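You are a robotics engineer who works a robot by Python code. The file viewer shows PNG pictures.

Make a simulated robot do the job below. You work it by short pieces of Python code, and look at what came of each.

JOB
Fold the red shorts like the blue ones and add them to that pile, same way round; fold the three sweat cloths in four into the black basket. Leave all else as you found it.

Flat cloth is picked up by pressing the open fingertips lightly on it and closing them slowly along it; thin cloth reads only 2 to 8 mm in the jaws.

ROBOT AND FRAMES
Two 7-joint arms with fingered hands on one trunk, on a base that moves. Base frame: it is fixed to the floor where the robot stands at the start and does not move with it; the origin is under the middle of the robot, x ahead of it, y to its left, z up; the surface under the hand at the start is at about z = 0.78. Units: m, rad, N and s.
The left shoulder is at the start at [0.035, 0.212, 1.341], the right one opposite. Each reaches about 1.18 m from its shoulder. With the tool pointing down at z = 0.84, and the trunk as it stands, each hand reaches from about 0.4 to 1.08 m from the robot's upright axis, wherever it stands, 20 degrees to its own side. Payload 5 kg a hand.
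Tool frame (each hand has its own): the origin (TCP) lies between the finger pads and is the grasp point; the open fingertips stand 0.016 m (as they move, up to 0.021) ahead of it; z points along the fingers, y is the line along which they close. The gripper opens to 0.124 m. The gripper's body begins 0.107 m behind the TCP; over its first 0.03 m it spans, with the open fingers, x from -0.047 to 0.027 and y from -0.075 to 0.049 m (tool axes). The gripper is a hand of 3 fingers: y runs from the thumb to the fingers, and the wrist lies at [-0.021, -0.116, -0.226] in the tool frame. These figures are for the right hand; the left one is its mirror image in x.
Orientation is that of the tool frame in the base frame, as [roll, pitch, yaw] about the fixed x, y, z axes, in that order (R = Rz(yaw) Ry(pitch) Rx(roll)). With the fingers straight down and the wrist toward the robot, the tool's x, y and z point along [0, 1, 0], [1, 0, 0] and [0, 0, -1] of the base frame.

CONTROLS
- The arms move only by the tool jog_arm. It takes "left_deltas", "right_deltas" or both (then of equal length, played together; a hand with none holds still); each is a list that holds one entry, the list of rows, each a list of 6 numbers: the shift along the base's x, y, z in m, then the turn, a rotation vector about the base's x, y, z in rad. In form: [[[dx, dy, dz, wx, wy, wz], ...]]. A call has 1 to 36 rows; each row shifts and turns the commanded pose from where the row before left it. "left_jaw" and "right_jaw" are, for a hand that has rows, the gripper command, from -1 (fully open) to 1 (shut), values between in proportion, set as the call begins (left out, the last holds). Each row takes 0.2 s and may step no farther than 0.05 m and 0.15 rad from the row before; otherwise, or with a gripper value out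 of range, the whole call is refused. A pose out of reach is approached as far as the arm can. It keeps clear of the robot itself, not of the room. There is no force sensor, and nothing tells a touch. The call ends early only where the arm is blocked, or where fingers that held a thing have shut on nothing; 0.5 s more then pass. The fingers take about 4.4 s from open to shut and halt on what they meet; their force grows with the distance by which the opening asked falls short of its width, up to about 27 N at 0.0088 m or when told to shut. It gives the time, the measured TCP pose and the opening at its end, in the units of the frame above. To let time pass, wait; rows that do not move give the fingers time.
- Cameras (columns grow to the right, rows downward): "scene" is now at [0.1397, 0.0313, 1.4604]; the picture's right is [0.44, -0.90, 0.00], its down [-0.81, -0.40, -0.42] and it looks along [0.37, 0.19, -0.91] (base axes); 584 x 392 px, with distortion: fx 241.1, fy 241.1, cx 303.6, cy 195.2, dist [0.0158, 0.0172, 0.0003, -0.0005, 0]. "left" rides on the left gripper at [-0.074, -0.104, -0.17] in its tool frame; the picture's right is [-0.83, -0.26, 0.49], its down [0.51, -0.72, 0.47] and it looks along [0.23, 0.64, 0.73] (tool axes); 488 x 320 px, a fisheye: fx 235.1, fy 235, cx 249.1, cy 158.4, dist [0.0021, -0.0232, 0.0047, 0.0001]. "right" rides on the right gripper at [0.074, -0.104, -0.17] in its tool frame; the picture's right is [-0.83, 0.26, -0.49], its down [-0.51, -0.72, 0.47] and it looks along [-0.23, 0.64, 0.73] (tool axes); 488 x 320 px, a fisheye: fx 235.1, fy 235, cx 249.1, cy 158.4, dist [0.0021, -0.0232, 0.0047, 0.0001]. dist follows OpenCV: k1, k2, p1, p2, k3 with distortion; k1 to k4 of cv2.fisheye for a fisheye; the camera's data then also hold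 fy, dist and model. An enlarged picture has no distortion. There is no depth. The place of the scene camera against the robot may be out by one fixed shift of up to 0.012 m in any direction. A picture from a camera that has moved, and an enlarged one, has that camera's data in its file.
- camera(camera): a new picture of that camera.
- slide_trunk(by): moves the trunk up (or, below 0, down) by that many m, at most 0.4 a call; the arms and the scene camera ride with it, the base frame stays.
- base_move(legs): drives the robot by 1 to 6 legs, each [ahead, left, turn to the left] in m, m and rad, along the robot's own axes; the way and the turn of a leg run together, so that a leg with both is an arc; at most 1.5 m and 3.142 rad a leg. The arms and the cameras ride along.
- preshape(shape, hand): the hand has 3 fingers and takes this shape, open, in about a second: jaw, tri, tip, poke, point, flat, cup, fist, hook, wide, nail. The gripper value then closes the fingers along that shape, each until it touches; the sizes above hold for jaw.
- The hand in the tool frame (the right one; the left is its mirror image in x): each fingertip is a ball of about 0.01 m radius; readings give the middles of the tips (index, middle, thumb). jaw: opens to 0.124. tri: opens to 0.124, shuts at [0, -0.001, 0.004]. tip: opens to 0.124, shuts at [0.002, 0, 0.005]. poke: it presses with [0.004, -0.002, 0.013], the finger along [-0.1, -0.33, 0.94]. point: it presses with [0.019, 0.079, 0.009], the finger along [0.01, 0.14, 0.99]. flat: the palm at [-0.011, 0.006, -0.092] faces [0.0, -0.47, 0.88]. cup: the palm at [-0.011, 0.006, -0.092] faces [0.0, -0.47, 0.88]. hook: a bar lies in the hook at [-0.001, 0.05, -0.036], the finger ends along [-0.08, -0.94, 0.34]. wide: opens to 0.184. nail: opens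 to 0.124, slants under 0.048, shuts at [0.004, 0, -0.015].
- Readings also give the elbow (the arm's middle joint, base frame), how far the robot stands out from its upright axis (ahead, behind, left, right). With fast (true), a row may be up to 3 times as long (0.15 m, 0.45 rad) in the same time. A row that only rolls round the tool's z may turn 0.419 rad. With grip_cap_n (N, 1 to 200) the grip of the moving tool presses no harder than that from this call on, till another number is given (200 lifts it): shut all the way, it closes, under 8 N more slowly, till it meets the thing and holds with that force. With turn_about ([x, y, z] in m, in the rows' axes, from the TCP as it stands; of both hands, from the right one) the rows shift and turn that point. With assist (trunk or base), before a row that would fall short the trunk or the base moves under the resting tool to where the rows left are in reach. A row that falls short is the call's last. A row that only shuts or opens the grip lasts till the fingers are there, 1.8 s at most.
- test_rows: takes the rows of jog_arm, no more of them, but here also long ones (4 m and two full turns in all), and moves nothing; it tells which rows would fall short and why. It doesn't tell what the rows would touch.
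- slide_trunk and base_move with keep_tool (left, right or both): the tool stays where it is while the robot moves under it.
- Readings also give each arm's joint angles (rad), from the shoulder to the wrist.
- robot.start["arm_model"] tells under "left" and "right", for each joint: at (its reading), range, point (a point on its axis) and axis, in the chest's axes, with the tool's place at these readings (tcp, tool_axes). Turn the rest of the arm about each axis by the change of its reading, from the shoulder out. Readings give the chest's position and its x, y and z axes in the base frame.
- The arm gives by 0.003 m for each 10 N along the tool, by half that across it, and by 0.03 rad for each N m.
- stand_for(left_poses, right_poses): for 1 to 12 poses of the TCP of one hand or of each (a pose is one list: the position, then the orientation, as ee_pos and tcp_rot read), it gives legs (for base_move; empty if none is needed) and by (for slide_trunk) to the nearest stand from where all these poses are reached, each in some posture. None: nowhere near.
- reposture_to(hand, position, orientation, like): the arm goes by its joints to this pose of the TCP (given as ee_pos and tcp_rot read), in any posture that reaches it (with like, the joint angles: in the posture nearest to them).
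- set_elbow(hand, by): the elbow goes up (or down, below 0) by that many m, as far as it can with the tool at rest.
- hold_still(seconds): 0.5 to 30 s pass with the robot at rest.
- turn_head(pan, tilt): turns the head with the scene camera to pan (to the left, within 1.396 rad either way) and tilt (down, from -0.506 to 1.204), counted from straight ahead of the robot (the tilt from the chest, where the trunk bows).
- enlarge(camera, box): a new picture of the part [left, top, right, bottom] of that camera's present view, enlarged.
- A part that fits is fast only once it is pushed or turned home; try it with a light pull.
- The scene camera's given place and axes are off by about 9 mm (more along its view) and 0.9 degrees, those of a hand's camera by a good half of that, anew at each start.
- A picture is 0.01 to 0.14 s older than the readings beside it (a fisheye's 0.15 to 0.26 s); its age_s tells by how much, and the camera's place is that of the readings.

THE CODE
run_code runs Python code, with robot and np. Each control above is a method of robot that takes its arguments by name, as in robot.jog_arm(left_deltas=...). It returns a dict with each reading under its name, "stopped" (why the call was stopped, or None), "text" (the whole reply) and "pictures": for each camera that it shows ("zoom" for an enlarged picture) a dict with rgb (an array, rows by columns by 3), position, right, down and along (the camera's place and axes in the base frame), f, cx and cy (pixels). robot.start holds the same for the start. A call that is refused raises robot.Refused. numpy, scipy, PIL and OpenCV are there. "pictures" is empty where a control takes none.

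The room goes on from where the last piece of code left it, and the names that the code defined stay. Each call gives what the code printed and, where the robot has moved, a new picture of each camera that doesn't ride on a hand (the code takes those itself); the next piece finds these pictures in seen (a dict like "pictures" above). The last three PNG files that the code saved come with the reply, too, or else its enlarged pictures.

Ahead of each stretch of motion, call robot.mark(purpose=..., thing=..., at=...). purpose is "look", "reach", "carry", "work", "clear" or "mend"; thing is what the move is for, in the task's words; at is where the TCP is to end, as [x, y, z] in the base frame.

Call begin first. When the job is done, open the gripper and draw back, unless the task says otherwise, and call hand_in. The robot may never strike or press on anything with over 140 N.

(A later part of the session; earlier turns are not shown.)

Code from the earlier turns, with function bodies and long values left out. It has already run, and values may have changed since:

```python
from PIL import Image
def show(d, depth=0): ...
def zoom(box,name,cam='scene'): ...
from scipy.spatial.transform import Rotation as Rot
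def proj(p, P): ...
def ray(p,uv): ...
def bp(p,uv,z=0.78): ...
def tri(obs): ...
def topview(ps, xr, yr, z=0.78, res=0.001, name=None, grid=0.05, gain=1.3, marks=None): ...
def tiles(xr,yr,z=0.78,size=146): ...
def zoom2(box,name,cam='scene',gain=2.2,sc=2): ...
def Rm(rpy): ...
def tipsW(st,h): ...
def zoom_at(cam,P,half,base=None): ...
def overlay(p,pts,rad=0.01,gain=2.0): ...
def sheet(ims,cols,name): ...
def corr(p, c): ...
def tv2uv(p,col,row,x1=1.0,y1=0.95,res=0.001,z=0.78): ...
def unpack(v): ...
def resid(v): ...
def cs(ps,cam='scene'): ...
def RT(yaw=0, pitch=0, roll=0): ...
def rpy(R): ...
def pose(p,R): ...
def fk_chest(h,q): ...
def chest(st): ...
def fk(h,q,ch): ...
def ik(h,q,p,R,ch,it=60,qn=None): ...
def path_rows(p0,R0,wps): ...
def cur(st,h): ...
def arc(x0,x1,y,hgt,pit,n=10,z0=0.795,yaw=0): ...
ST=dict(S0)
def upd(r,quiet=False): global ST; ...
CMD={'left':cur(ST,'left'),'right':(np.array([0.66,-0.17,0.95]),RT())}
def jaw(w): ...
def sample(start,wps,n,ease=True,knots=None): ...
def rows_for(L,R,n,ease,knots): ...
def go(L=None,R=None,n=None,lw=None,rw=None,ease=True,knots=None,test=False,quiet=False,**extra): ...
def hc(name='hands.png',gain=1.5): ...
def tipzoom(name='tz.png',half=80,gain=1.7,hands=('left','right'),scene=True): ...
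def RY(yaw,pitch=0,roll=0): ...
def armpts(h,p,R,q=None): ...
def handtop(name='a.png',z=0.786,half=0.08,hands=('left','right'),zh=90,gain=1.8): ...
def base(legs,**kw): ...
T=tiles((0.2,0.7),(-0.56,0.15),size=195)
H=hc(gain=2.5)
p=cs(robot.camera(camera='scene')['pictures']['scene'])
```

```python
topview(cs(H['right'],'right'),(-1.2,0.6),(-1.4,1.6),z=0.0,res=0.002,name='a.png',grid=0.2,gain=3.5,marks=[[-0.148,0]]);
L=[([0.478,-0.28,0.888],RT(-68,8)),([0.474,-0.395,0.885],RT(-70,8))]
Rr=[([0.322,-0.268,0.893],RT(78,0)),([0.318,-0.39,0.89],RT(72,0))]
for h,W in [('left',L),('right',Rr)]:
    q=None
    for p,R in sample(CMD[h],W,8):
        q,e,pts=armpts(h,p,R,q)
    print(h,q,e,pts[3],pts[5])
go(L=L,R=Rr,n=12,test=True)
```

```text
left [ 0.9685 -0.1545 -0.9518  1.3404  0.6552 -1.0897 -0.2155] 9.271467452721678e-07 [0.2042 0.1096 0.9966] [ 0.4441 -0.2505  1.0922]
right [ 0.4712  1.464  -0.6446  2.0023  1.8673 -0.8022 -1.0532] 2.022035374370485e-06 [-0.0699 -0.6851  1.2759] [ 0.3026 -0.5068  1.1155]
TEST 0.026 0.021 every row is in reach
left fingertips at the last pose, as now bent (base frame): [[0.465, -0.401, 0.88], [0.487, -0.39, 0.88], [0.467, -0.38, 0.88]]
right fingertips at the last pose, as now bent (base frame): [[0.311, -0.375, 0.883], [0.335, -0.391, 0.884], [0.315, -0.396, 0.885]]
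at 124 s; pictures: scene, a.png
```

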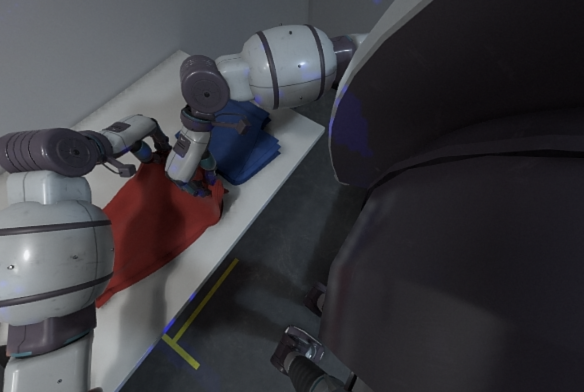

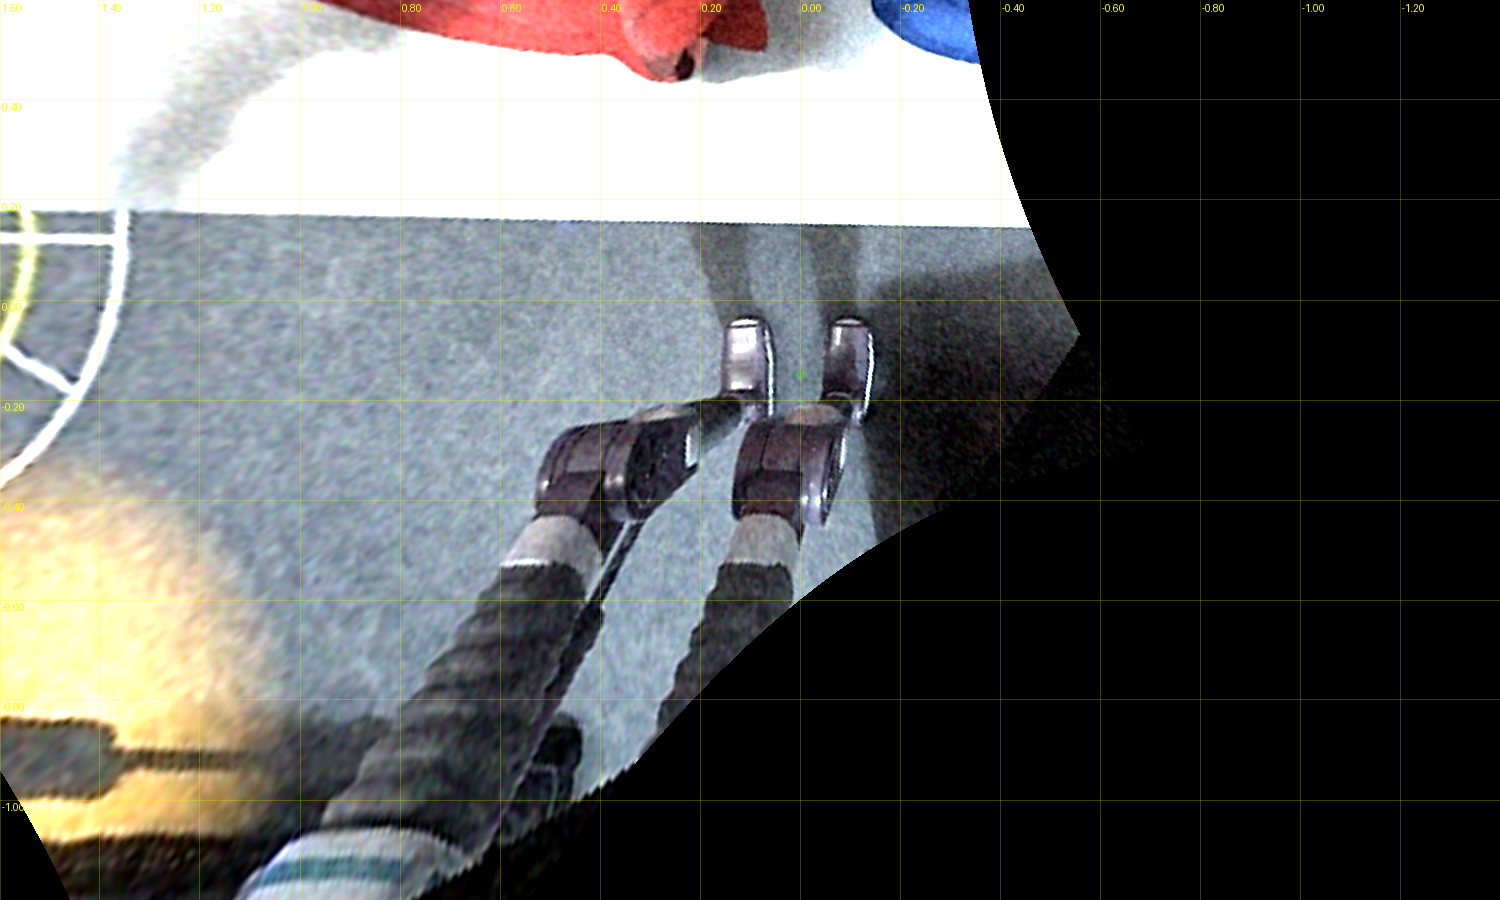

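```python
CMD={h:cur(ST,h) for h in CMD}
robot.mark(purpose='carry',thing='red shorts',at=[0.476,-0.395,0.885])
L=[([0.477,-0.28,0.888],RT(-68,8)),([0.475,-0.395,0.882],RT(-70,8))]
Rr=[([0.322,-0.272,0.890],RT(77,0)),([0.320,-0.39,0.884],RT(72,0))]
r=go(L=L,R=Rr,n=14)
Z=tipzoom('b.png',half=130)
T=tiles((0.2,0.7),(-0.56,0.15),size=146)
topview(cs(T),(0.15,0.75),(-0.6,0.2),z=0.79,res=0.0007,name='top.png');
```

```text
t 127.5 stopped None
  left [0.474, -0.3954, 0.8815] [3.008, 0.002, 0.355] w 0.0 elb [0.255, 0.146, 1.0401] q [ 1.13 -0.07 -1.18  1.34  0.79 -0.96 -0.04]
  right [0.3201, -0.3899, 0.8836] [3.138, 0.0, 2.826] w 0.0 elb [-0.0688, -0.684, 1.2691] q [ 0.46  1.45 -0.64  1.99  1.86 -0.8  -1.06]
   left err [-0.001  -0.0004 -0.0005] [0.005 0.004 0.006] tips [[-0.0092, 0.0033, 0.005], [0.0146, 0.0014, 0.0055], [-0.0001, -0.0167, 0.0022]]
   right err [ 0.0001  0.0001 -0.0004] [ 0.003 -0.001 -0.001] tips [[0.0121, 0.0108, 0.0053], [-0.0157, 0.0027, 0.0039], [0.0012, -0.0079, 0.0028]]
at 128 s; pictures: scene, b.png, top.png
```

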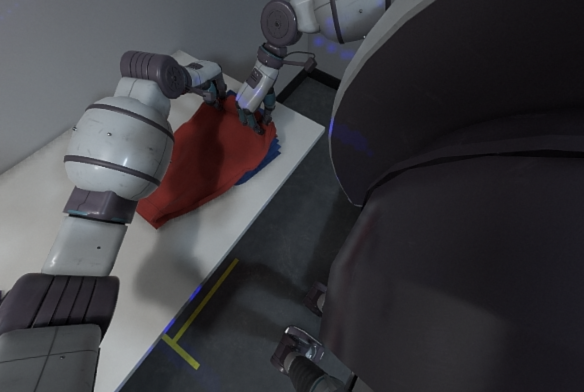

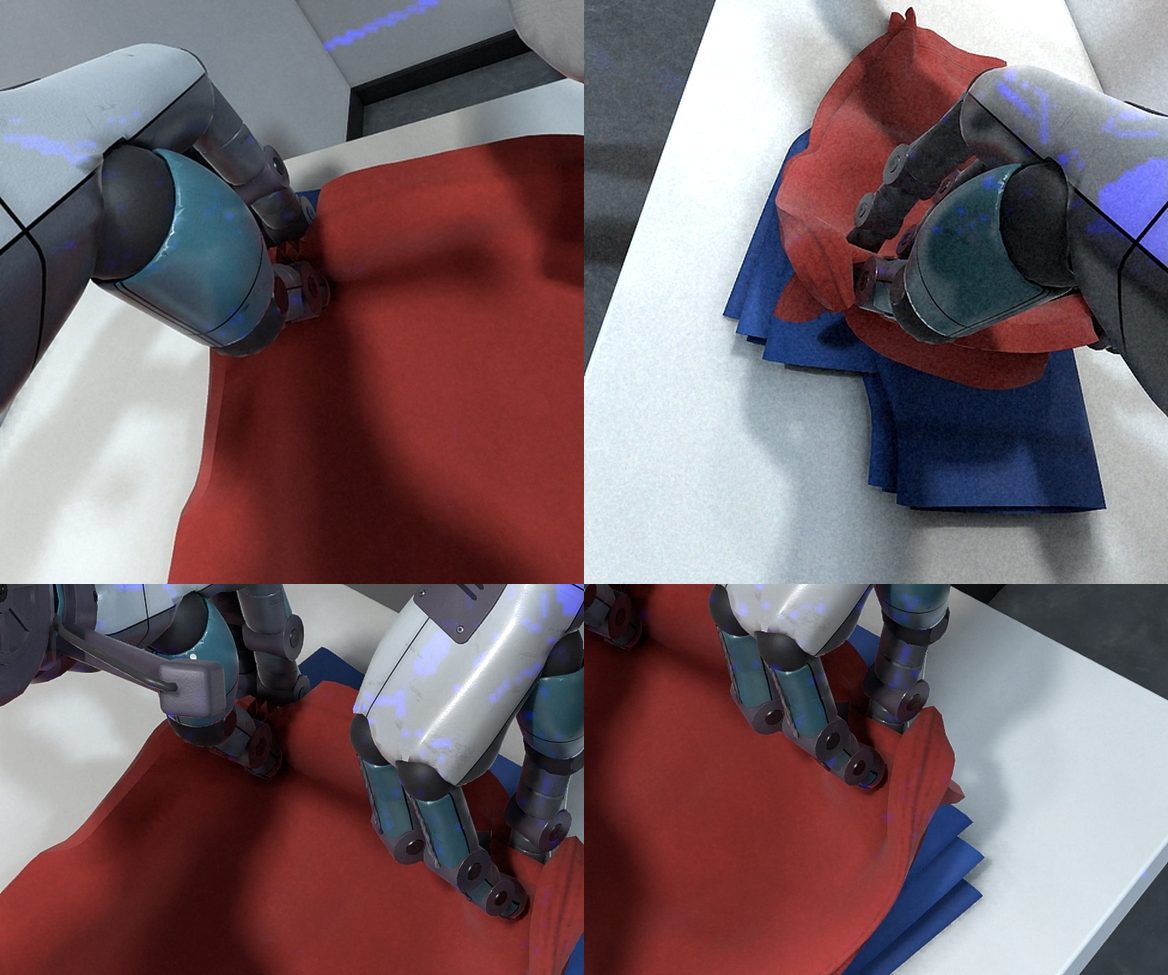

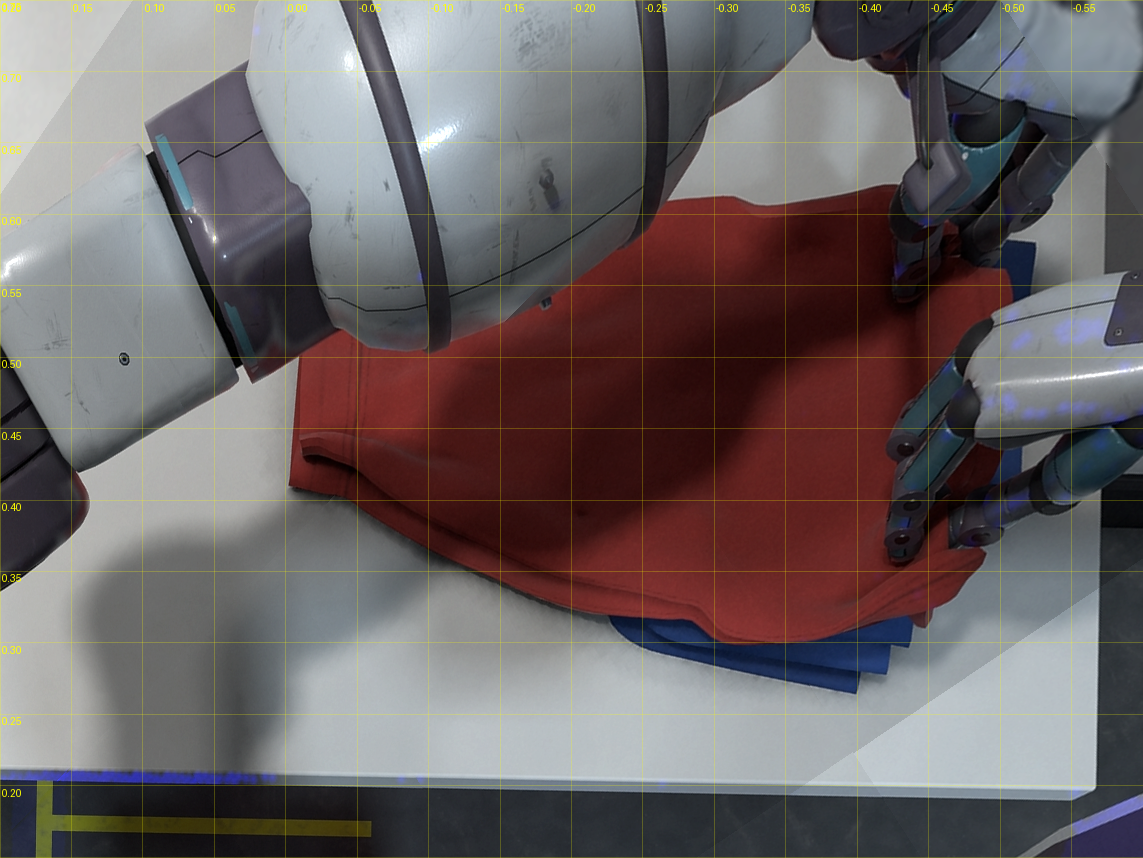

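```python
robot.mark(purpose='carry',thing='red shorts',at=[0.474,-0.40,0.824])
r=go(L=[([0.475,-0.402,0.85],RT(-70,4)),([0.473,-0.398,0.824],RT(-70,-1))],R=[([0.320,-0.402,0.852],RT(74,0)),([0.320,-0.399,0.825],RT(76,0))],n=7)
Z=tipzoom('b.png',half=110)
```

```text
t 129.7 stopped None
  left [0.4716, -0.3982, 0.824] [-3.126, 0.002, 0.351] w 0.0 elb [0.2891, 0.1229, 1.096] q [ 1.28 -0.11 -1.45  1.16  0.96 -0.88  0.05]
  right [0.3196, -0.3991, 0.8259] [3.138, 0.0, 2.894] w 0.0 elb [-0.064, -0.675, 1.2261] q [ 0.44  1.36 -0.67  1.89  1.85 -0.84 -1.2 ]
   left err [-0.0014 -0.0002 -0.    ] [-0.002  0.001  0.002] tips [[-0.0092, 0.0033, 0.005], [0.0146, 0.0014, 0.0055], [-0.0001, -0.0167, 0.0022]]
   right err [-0.0004 -0.0001  0.0009] [ 0.003 -0.001 -0.003] tips [[0.0121, 0.0108, 0.0053], [-0.0157, 0.0027, 0.0039], [0.0012, -0.0079, 0.0028]]
at 130 s; pictures: scene, b.png
```

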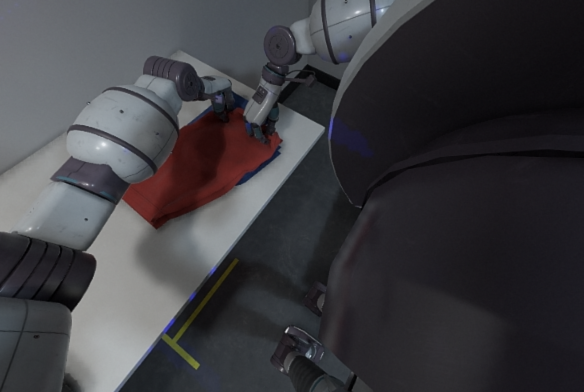

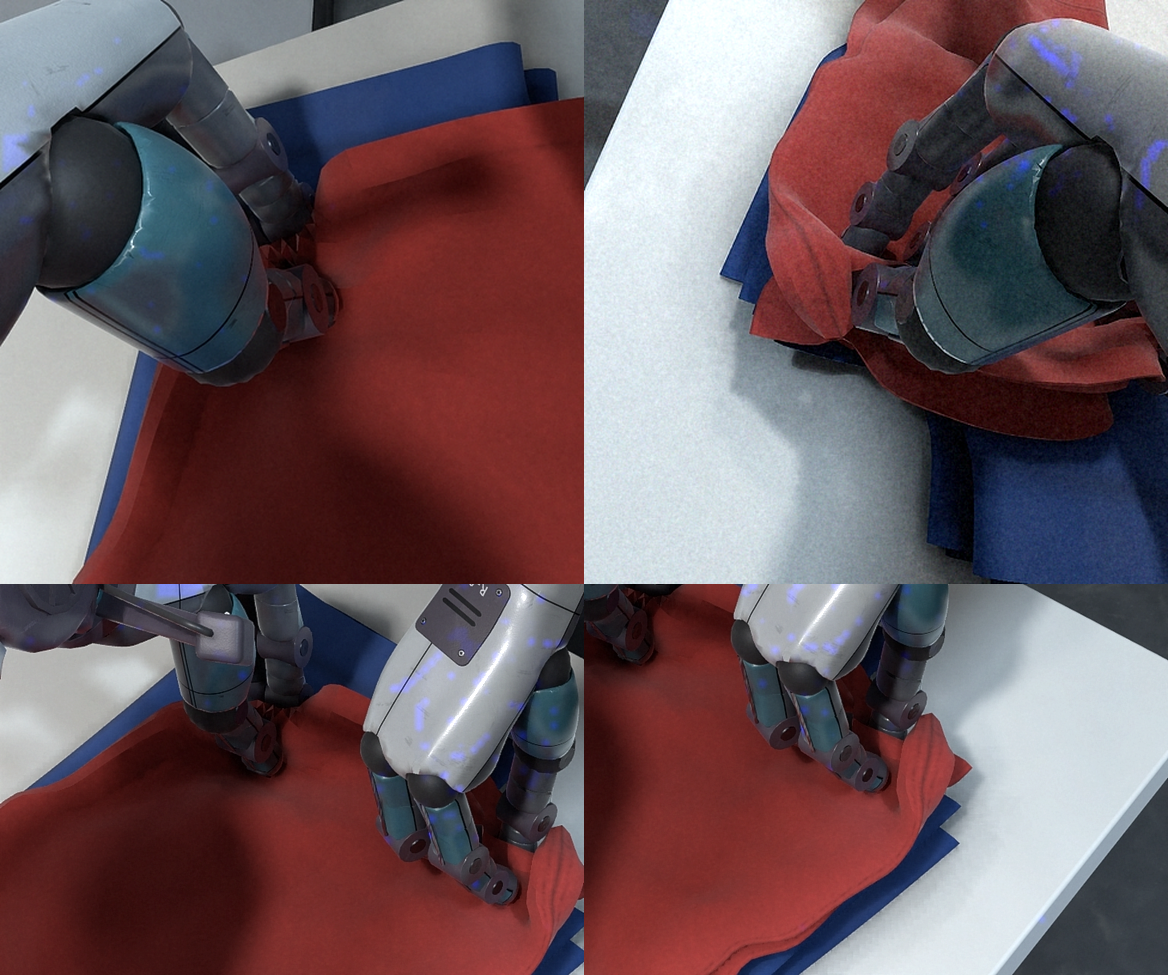

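```python
robot.mark(purpose='clear',thing='red shorts',at=[0.275,-0.385,0.86])
r=go(R=[([0.319,-0.405,0.826],RT(78,0))],n=5,rw=0.045,ease=False,quiet=True)
r=go(L=[([0.474,-0.404,0.823],RT(-70,-1))],R=[([0.268,-0.412,0.826],RT(80,-3))],n=7,quiet=True)
r=go(L=[([0.477,-0.412,0.823],RT(-70,-1))],R=[([0.258,-0.41,0.85],RT(80,-3))],n=7,lw=0.045,ease=False,quiet=True)
r=go(L=[([0.477,-0.41,0.85],RT(-70,0)),([0.46,-0.34,0.90],RT(-70,0))],R=[([0.265,-0.405,0.875],RT(80,0)),([0.30,-0.38,0.905],RT(78,0))],n=7)
Z=tipzoom('b.png',half=130)
T=tiles((0.2,0.7),(-0.56,0.15),size=146)
topview(cs(T),(0.15,0.75),(-0.6,0.2),z=0.80,res=0.0007,name='top.png');
```

```text
t 137.2 stopped None
  left [0.4595, -0.3397, 0.8999] [3.14, 0.0, 0.353] w 0.0447 elb [0.3233, 0.2039, 1.142] q [ 1.4   0.06 -1.49  1.45  1.02 -0.93  0.2 ]
  right [0.3003, -0.3799, 0.9051] [3.14, 0.0, 2.934] w 0.0465 elb [-0.0731, -0.686, 1.285] q [ 0.44  1.48 -0.6   2.04  1.9  -0.86 -1.13]
   left err [-0.0005  0.0003 -0.0001] [-0.001 -0.001  0.004] tips [[-0.008, 0.0317, 0.0053], [0.0157, 0.0323, 0.0048], [0.0004, -0.0333, 0.0039]]
   right err [0.0003 0.0001 0.0001] [ 0.002 -0.     0.002] tips [[0.0087, 0.0329, 0.0054], [-0.0147, 0.0317, 0.0056], [-0.0001, -0.0322, 0.0023]]
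at 137 s; pictures: scene, b.png, top.png
```

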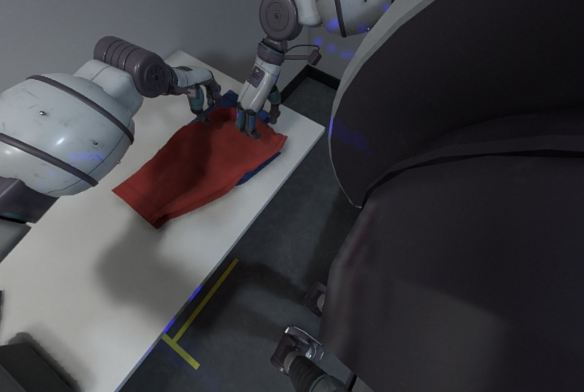

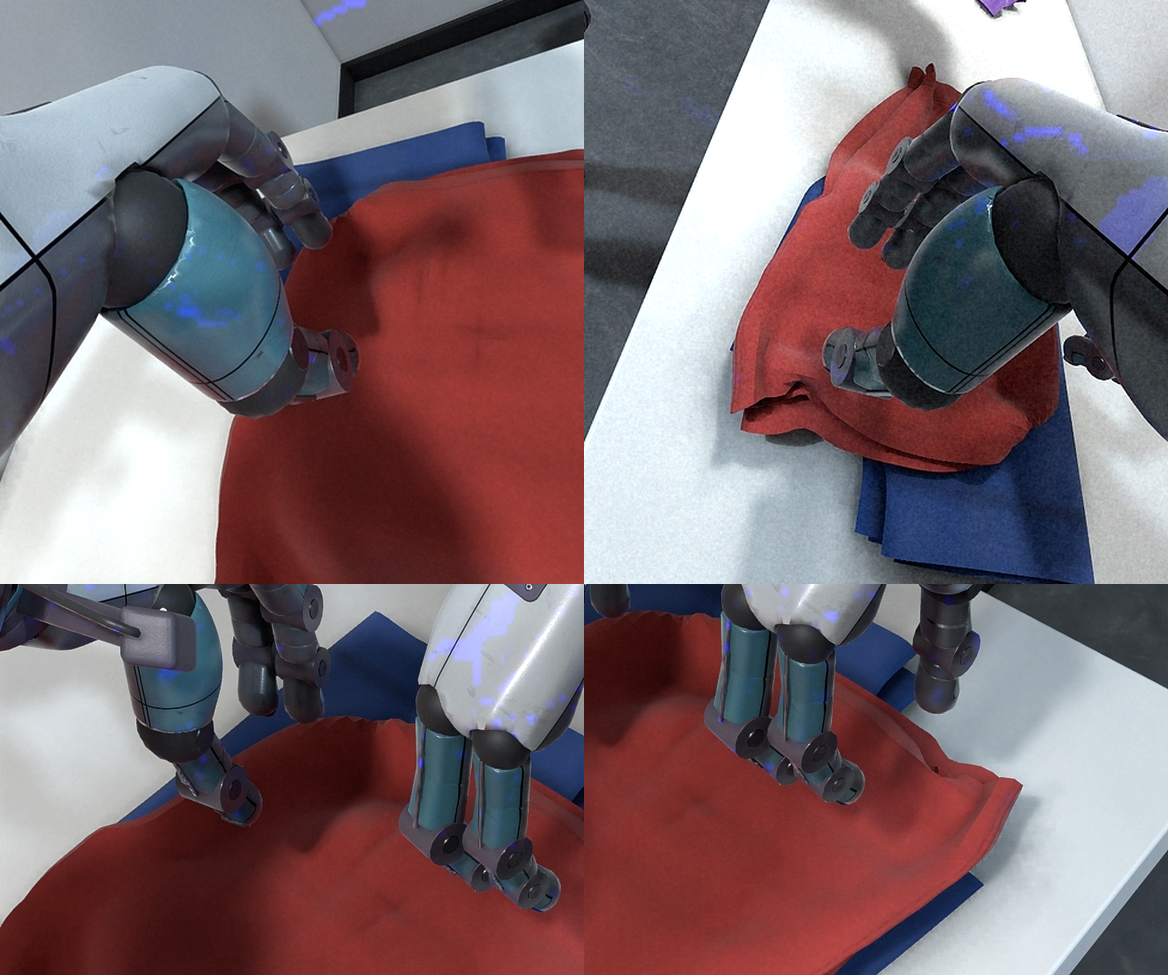

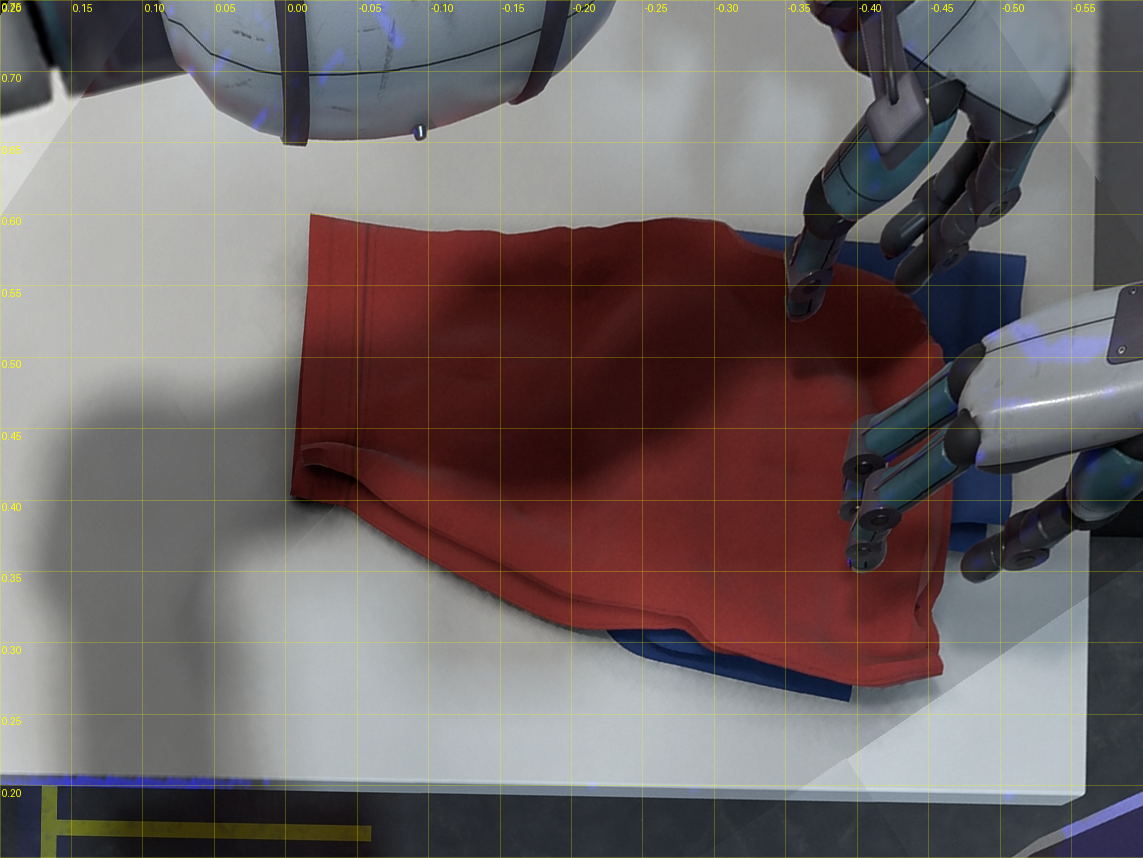

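```python
robot.mark(purpose='reach',thing='red shorts',at=[0.465,-0.042,0.83])
L=[([0.45,-0.20,0.905],RT(-78,0)),([0.455,-0.07,0.88],RT(-90,0)),([0.462,-0.042,0.83],RT(-94,0))]
Rr=[([0.39,-0.36,0.915],RT(80,0)),([0.555,-0.19,0.895],RT(84,0)),([0.574,-0.052,0.835],RT(86,0))]
for h,W in [('left',L),('right',Rr)]:
    q=None
    for p,R in sample(CMD[h],W,8,knots=[0,0.3,0.65,1]):
        q,e,pts=armpts(h,p,R,q)
    print(h,q,e,pts[3],pts[5])
go(L=L,R=Rr,n=18,knots=[0,0.3,0.65,1],test=True)
```

```text
left [ 1.3393  0.5674 -1.4897  1.6313  1.562  -0.8873 -0.7415] 0.00016538898784123775 [0.2586 0.4393 1.1411] [0.4912 0.072  1.0555]
right [ 1.0524  0.4751 -0.8724  1.3795  1.3607 -1.2479 -0.9402] 2.4751986620524716e-06 [ 0.2129 -0.4055  1.0475] [ 0.5873 -0.169   1.0605]
TEST 0.061 0.044 every row is in reach
left fingertips at the last pose, as now bent (base frame): [[0.451, -0.073, 0.825], [0.475, -0.075, 0.825], [0.464, -0.009, 0.826]]
right fingertips at the last pose, as now bent (base frame): [[0.567, -0.018, 0.83], [0.591, -0.021, 0.83], [0.572, -0.085, 0.832]]
at 137 s; pictures: scene
```

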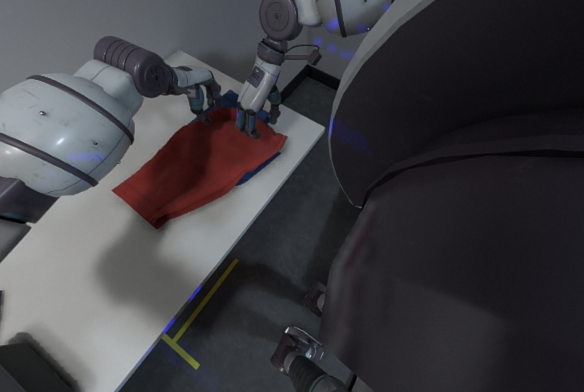

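```python
r=go(L=L,R=Rr,n=23,knots=[0,0.3,0.65,1],lw=0.036,rw=0.036)
handtop('a.png',z=0.787)
H=hc(gain=2.0)
T=tiles((0.2,0.7),(-0.56,0.15),size=146)
topview(cs(T),(0.15,0.75),(-0.6,0.2),z=0.80,res=0.0007,name='top.png',gain=1.8);
```

```text
t 142.3 stopped None
  left [0.4617, -0.0419, 0.8302] [-3.14, 0.003, -0.065] w 0.0336 elb [0.257, 0.4389, 1.1401] q [ 1.33  0.57 -1.48  1.63  1.56 -0.89 -0.74]
  right [0.5745, -0.0516, 0.8348] [-3.14, 0.003, 3.07] w 0.0345 elb [0.2152, -0.408, 1.0521] q [ 1.06  0.48 -0.9   1.38  1.37 -1.23 -0.94]
   left err [-0.0003  0.0001  0.0002] [0.002 0.003 0.005] tips [[-0.0081, 0.0281, 0.0049], [0.0156, 0.0275, 0.0052], [-0.0003, -0.0292, 0.0039]]
   right err [ 0.0005  0.0004 -0.0002] [-0.002 -0.003 -0.002] tips [[0.0087, 0.027, 0.0052], [-0.0155, 0.0286, 0.0054], [-0.0008, -0.029, 0.0038]]
at 142 s; pictures: scene, a.png, hands.png, top.png
```

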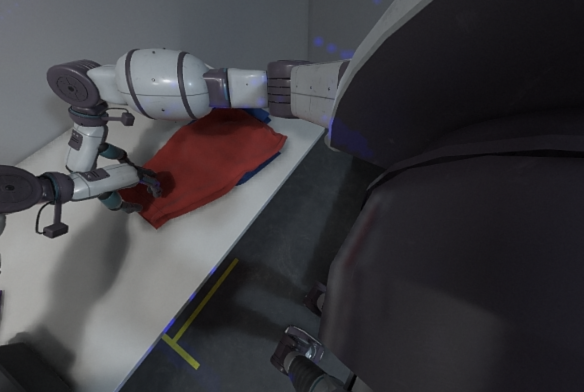

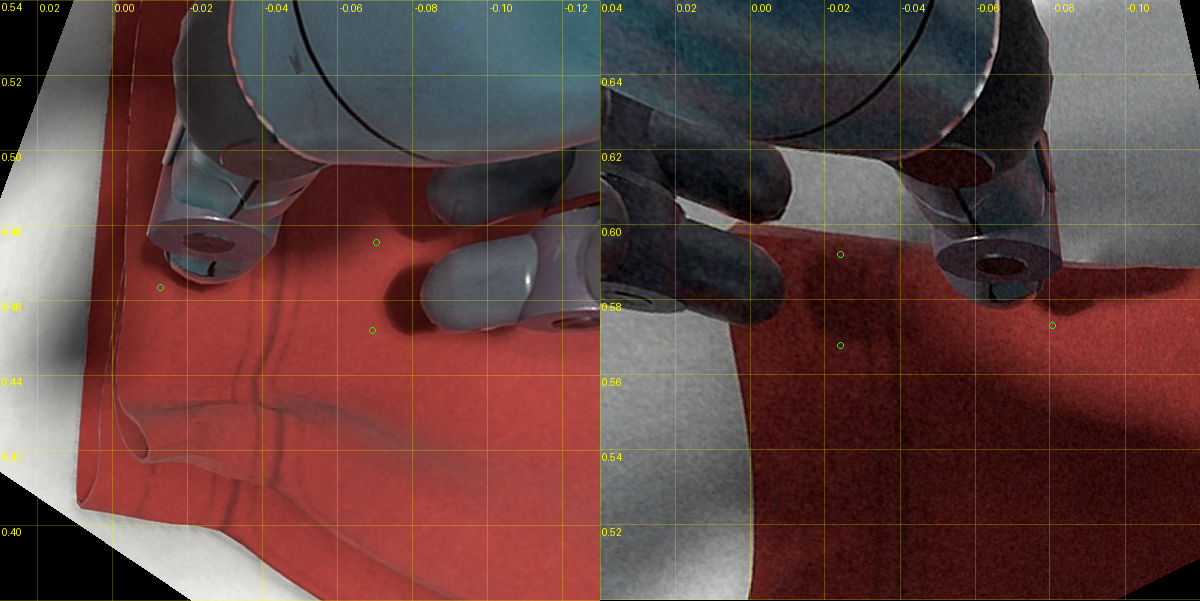

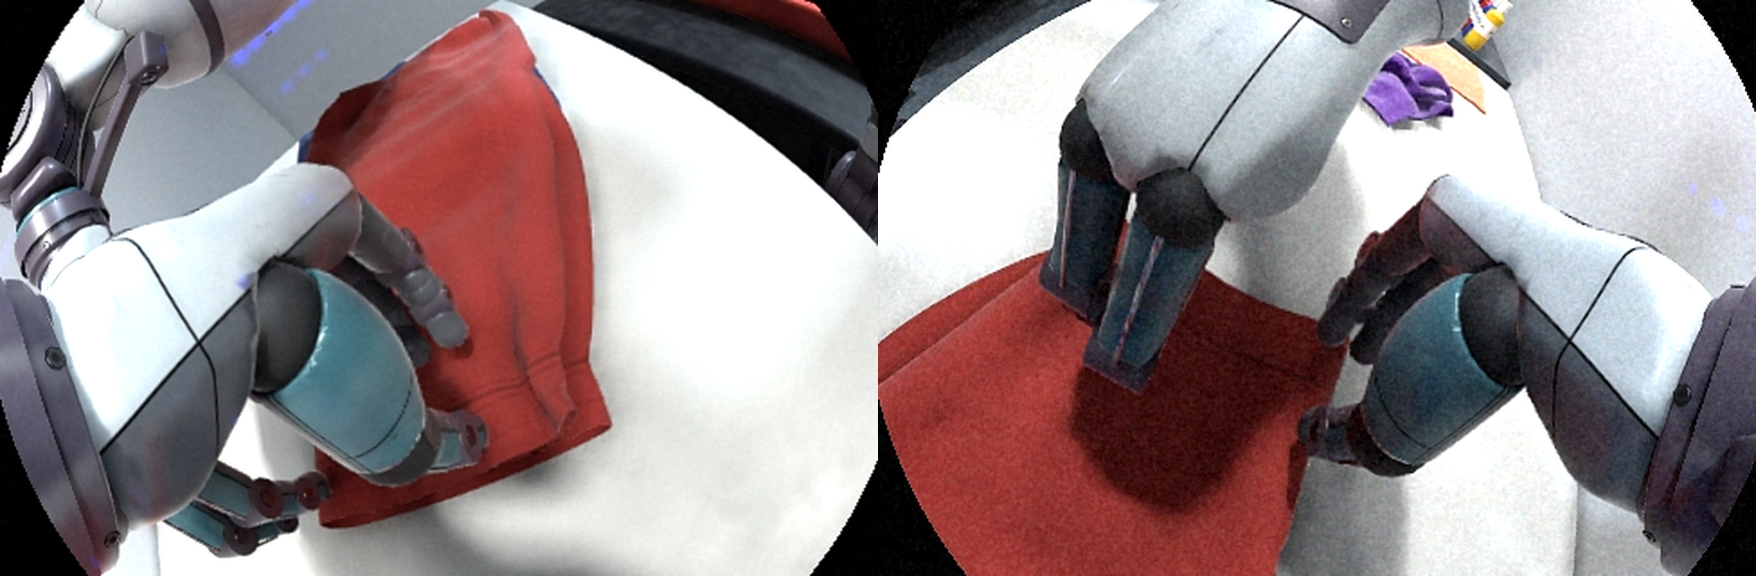

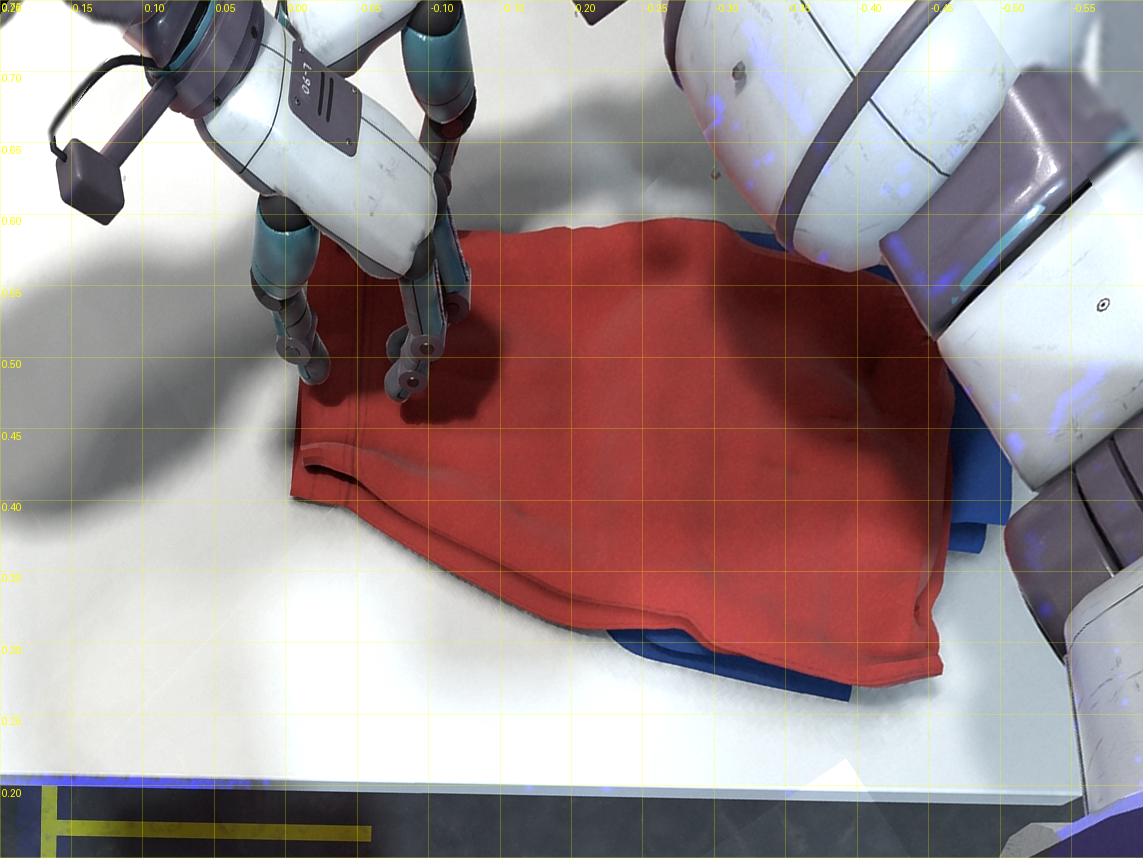

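```python
pl=cs(zoom_at('left',np.array([0.49,-0.40,0.82]),50),'left')
Image.fromarray(np.clip(pl['rgb']*2.2,0,255).astype(np.uint8)).resize((976,976),Image.LANCZOS).save('c.png')
pz=zoom2([190,90,287,155],'z1.png',gain=2.6)
print(bp(pl,[(244,244)],0.81))
```

```text
[[ 0.5123 -0.4868  0.81  ]]
at 142 s; pictures: c.png, z1.png
```

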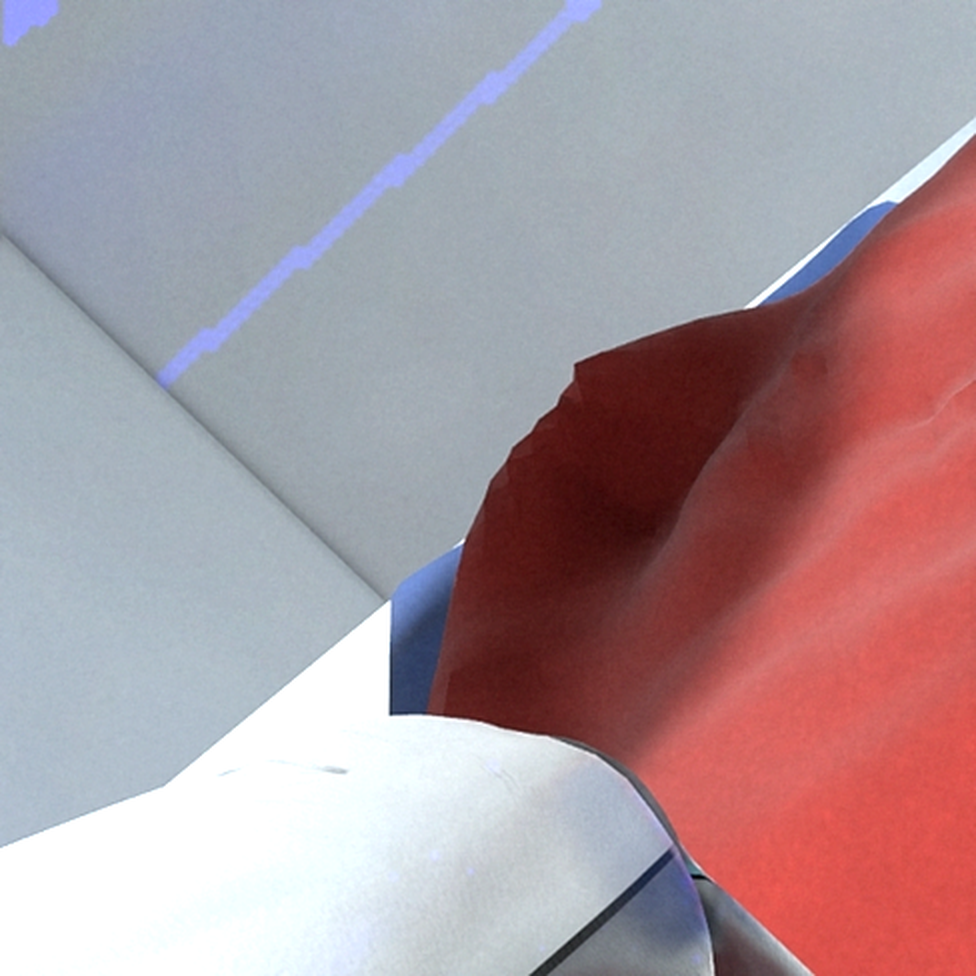

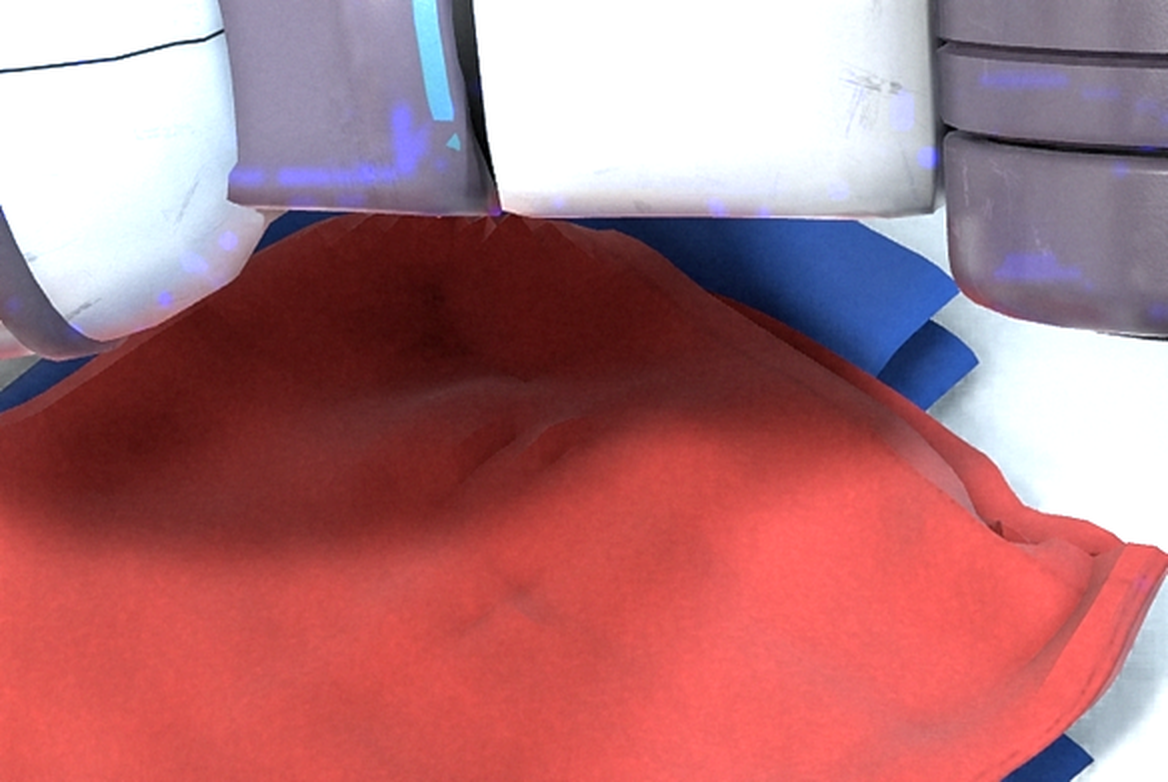

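```python
print(tri([(pl,(575/2,364/2)),(cs(pz),(628/2,234/2))]))
print(tri([(pl,(512/2,450/2)),(cs(pz),(490/2,218/2))]))
im=Image.fromarray(np.clip(Z['right']['rgb']*2.8,0,255).astype(np.uint8)).crop((230,230,470,440)).resize((1200,1050),Image.LANCZOS); im.save('c.png')
print(bp(Z['right'],[(375,370),(395,330),(350,388)],0.81), Z['right']['position'])
```

```text
(array([ 0.4622, -0.455 ,  0.8262]), [array([12.2,  1.3]), array([-7.3, -9.4])])
(array([ 0.4889, -0.4338,  0.8304]), [array([3.2, 0.3]), array([-1.9, -2.4])])
[[ 0.5121 -0.4209  0.81  ]
 [ 0.5512 -0.3798  0.81  ]
 [ 0.4771 -0.4386  0.81  ]] [ 0.2041 -0.4642  1.0751]
at 142 s; pictures: c.png
```

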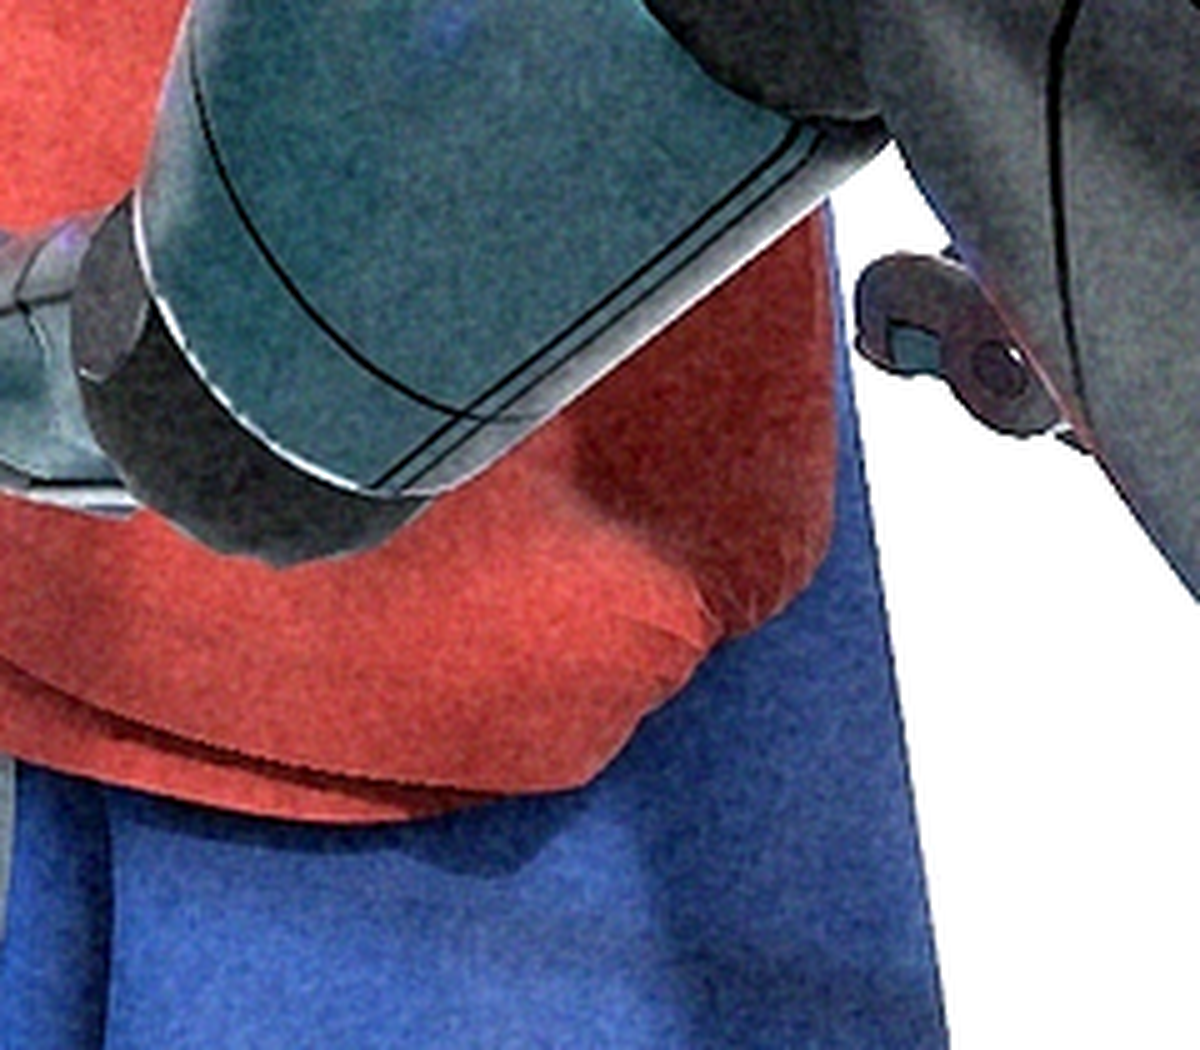

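```python
t0={h:np.array(ST[h+'_fingertips']) for h in CMD}
robot.mark(purpose='reach',thing='red shorts',at=[0.43,-0.04,0.795])
L=[([0.456,-0.041,0.809],RT(-94,-0.5)),([0.434,-0.040,0.805],RT(-94,-0.5)),([0.428,-0.040,0.7935],RT(-94,-0.5))]
Rr=[([0.571,-0.045,0.822],RT(86,0)),([0.568,-0.042,0.809],RT(86,0)),([0.568,-0.042,0.795],RT(86,0))]
r=go(L=L,R=Rr,n=9,knots=[0,0.35,0.72,1])
for h in CMD: print(np.array(r[h+'_fingertips'])-t0[h])
Z=tipzoom('b.png',half=75)
```

```text
t 144.6 stopped None
  left [0.428, -0.0404, 0.7967] [-3.132, -0.007, -0.073] w 0.0339 elb [0.245, 0.447, 1.1251] q [ 1.29  0.59 -1.52  1.68  1.48 -0.84 -0.7 ]
  right [0.5682, -0.0418, 0.7989] [-3.141, 0.009, 3.068] w 0.0354 elb [0.209, -0.3999, 1.0389] q [ 1.04  0.46 -0.92  1.35  1.36 -1.18 -0.96]
   left err [ 0.     -0.0004  0.0032] [ 0.    -0.007 -0.003] tips [[-0.0084, 0.027, 0.0055], [0.0156, 0.0275, 0.0052], [0.0006, -0.0293, 0.0041]]
   right err [0.0002 0.0002 0.0039] [-0.001 -0.009 -0.004] tips [[0.0087, 0.027, 0.0052], [-0.0158, 0.0259, 0.004], [-0.0008, -0.029, 0.0038]]
[[-0.0003 -0.0011  0.0006]
 [ 0.      0.      0.    ]
 [ 0.0009 -0.0001  0.0002]]
[[ 0.      0.      0.    ]
 [-0.0003 -0.0027 -0.0014]
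 [ 0.      0.      0.    ]]
at 145 s; pictures: scene, b.png
```

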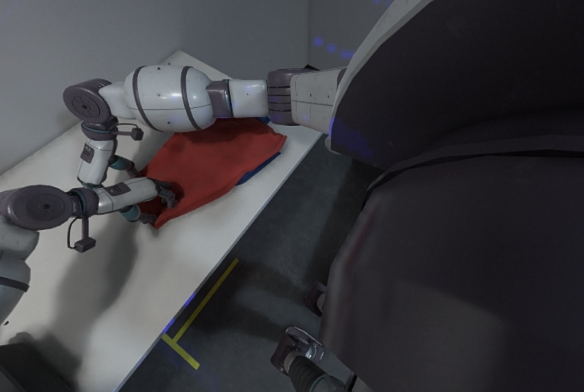

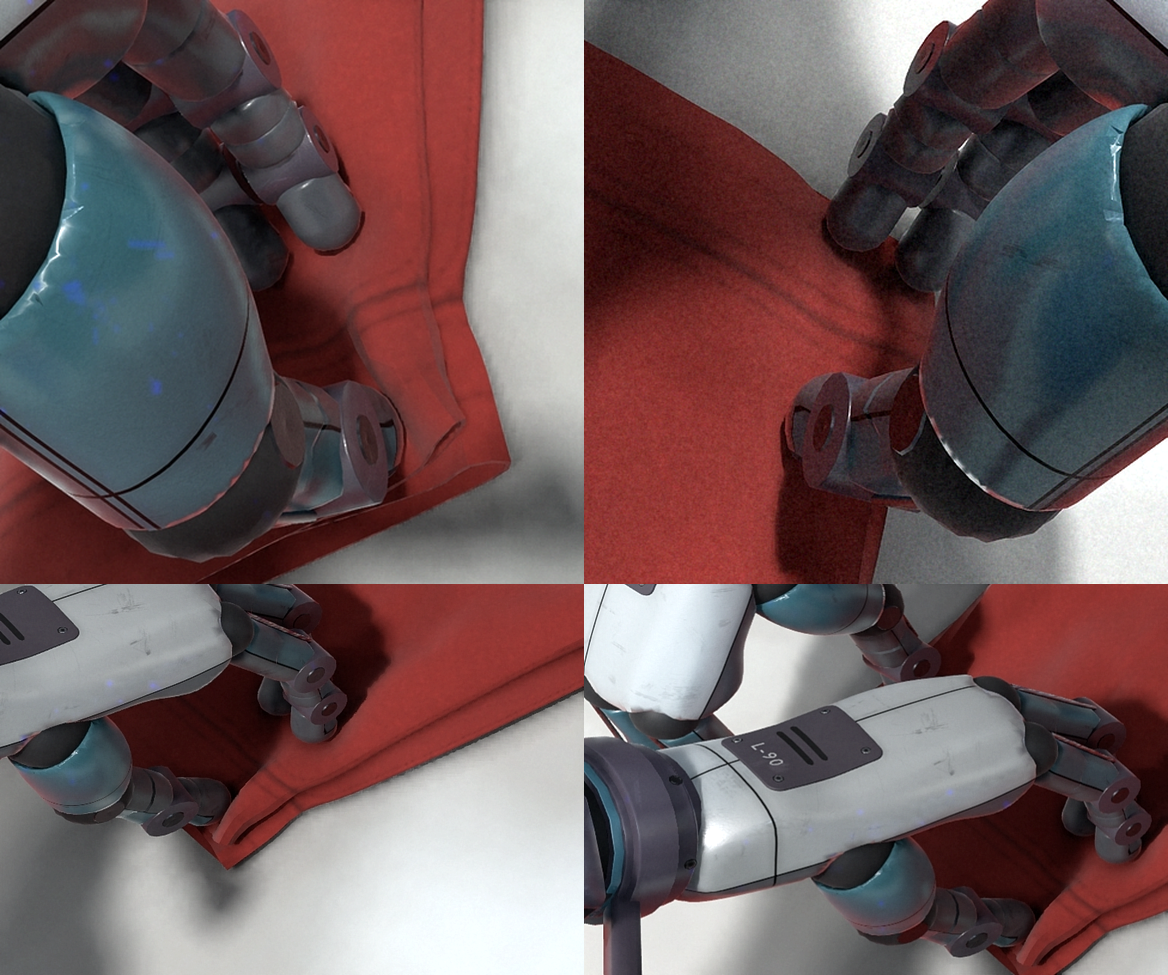

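```python
t0={h:np.array(ST[h+'_fingertips']) for h in CMD}
r=go(R=[([0.568,-0.042,0.7945],RT(86,2.2))],n=2,quiet=True)
print(r['right_ee_pos'],np.array(r['right_fingertips'])-t0['right'])
robot.mark(purpose='work',thing='red shorts',at=[0.43,-0.04,0.795])
r=go(L=[([0.428,-0.040,0.793],RT(-94,-0.5))],R=[([0.568,-0.042,0.7945],RT(86,2.2))],n=8,lw=0,rw=0)
Z=tipzoom('b.png',half=75)
```

```text
[0.568, -0.0425, 0.7996] [[-0.0013  0.0014 -0.0015]
 [ 0.0003  0.0026  0.0008]
 [ 0.0007  0.0011 -0.0016]]
t 148.0 stopped None
  left [0.4273, -0.0405, 0.796] [-3.136, -0.005, -0.073] w 0.0063 elb [0.2438, 0.4469, 1.1241] q [ 1.29  0.59 -1.52  1.68  1.49 -0.84 -0.7 ]
  right [0.5679, -0.0416, 0.7987] [3.1, -0.002, 3.068] w 0.0081 elb [0.2049, -0.4011, 1.0349] q [ 1.02  0.47 -0.9   1.34  1.4  -1.17 -0.99]
   left err [-0.0007 -0.0005  0.003 ] [-0.003 -0.005 -0.003] tips [[-0.0097, 0.0106, 0.0044], [0.0155, 0.0086, 0.0035], [-0.0012, -0.0087, 0.0011]]
   right err [-0.0001  0.0004  0.0042] [ 0.003  0.002 -0.004] tips [[0.0092, 0.0141, 0.0037], [-0.0158, 0.0096, 0.0036], [0.0018, -0.0039, 0.0]]
at 148 s; pictures: scene, b.png
```

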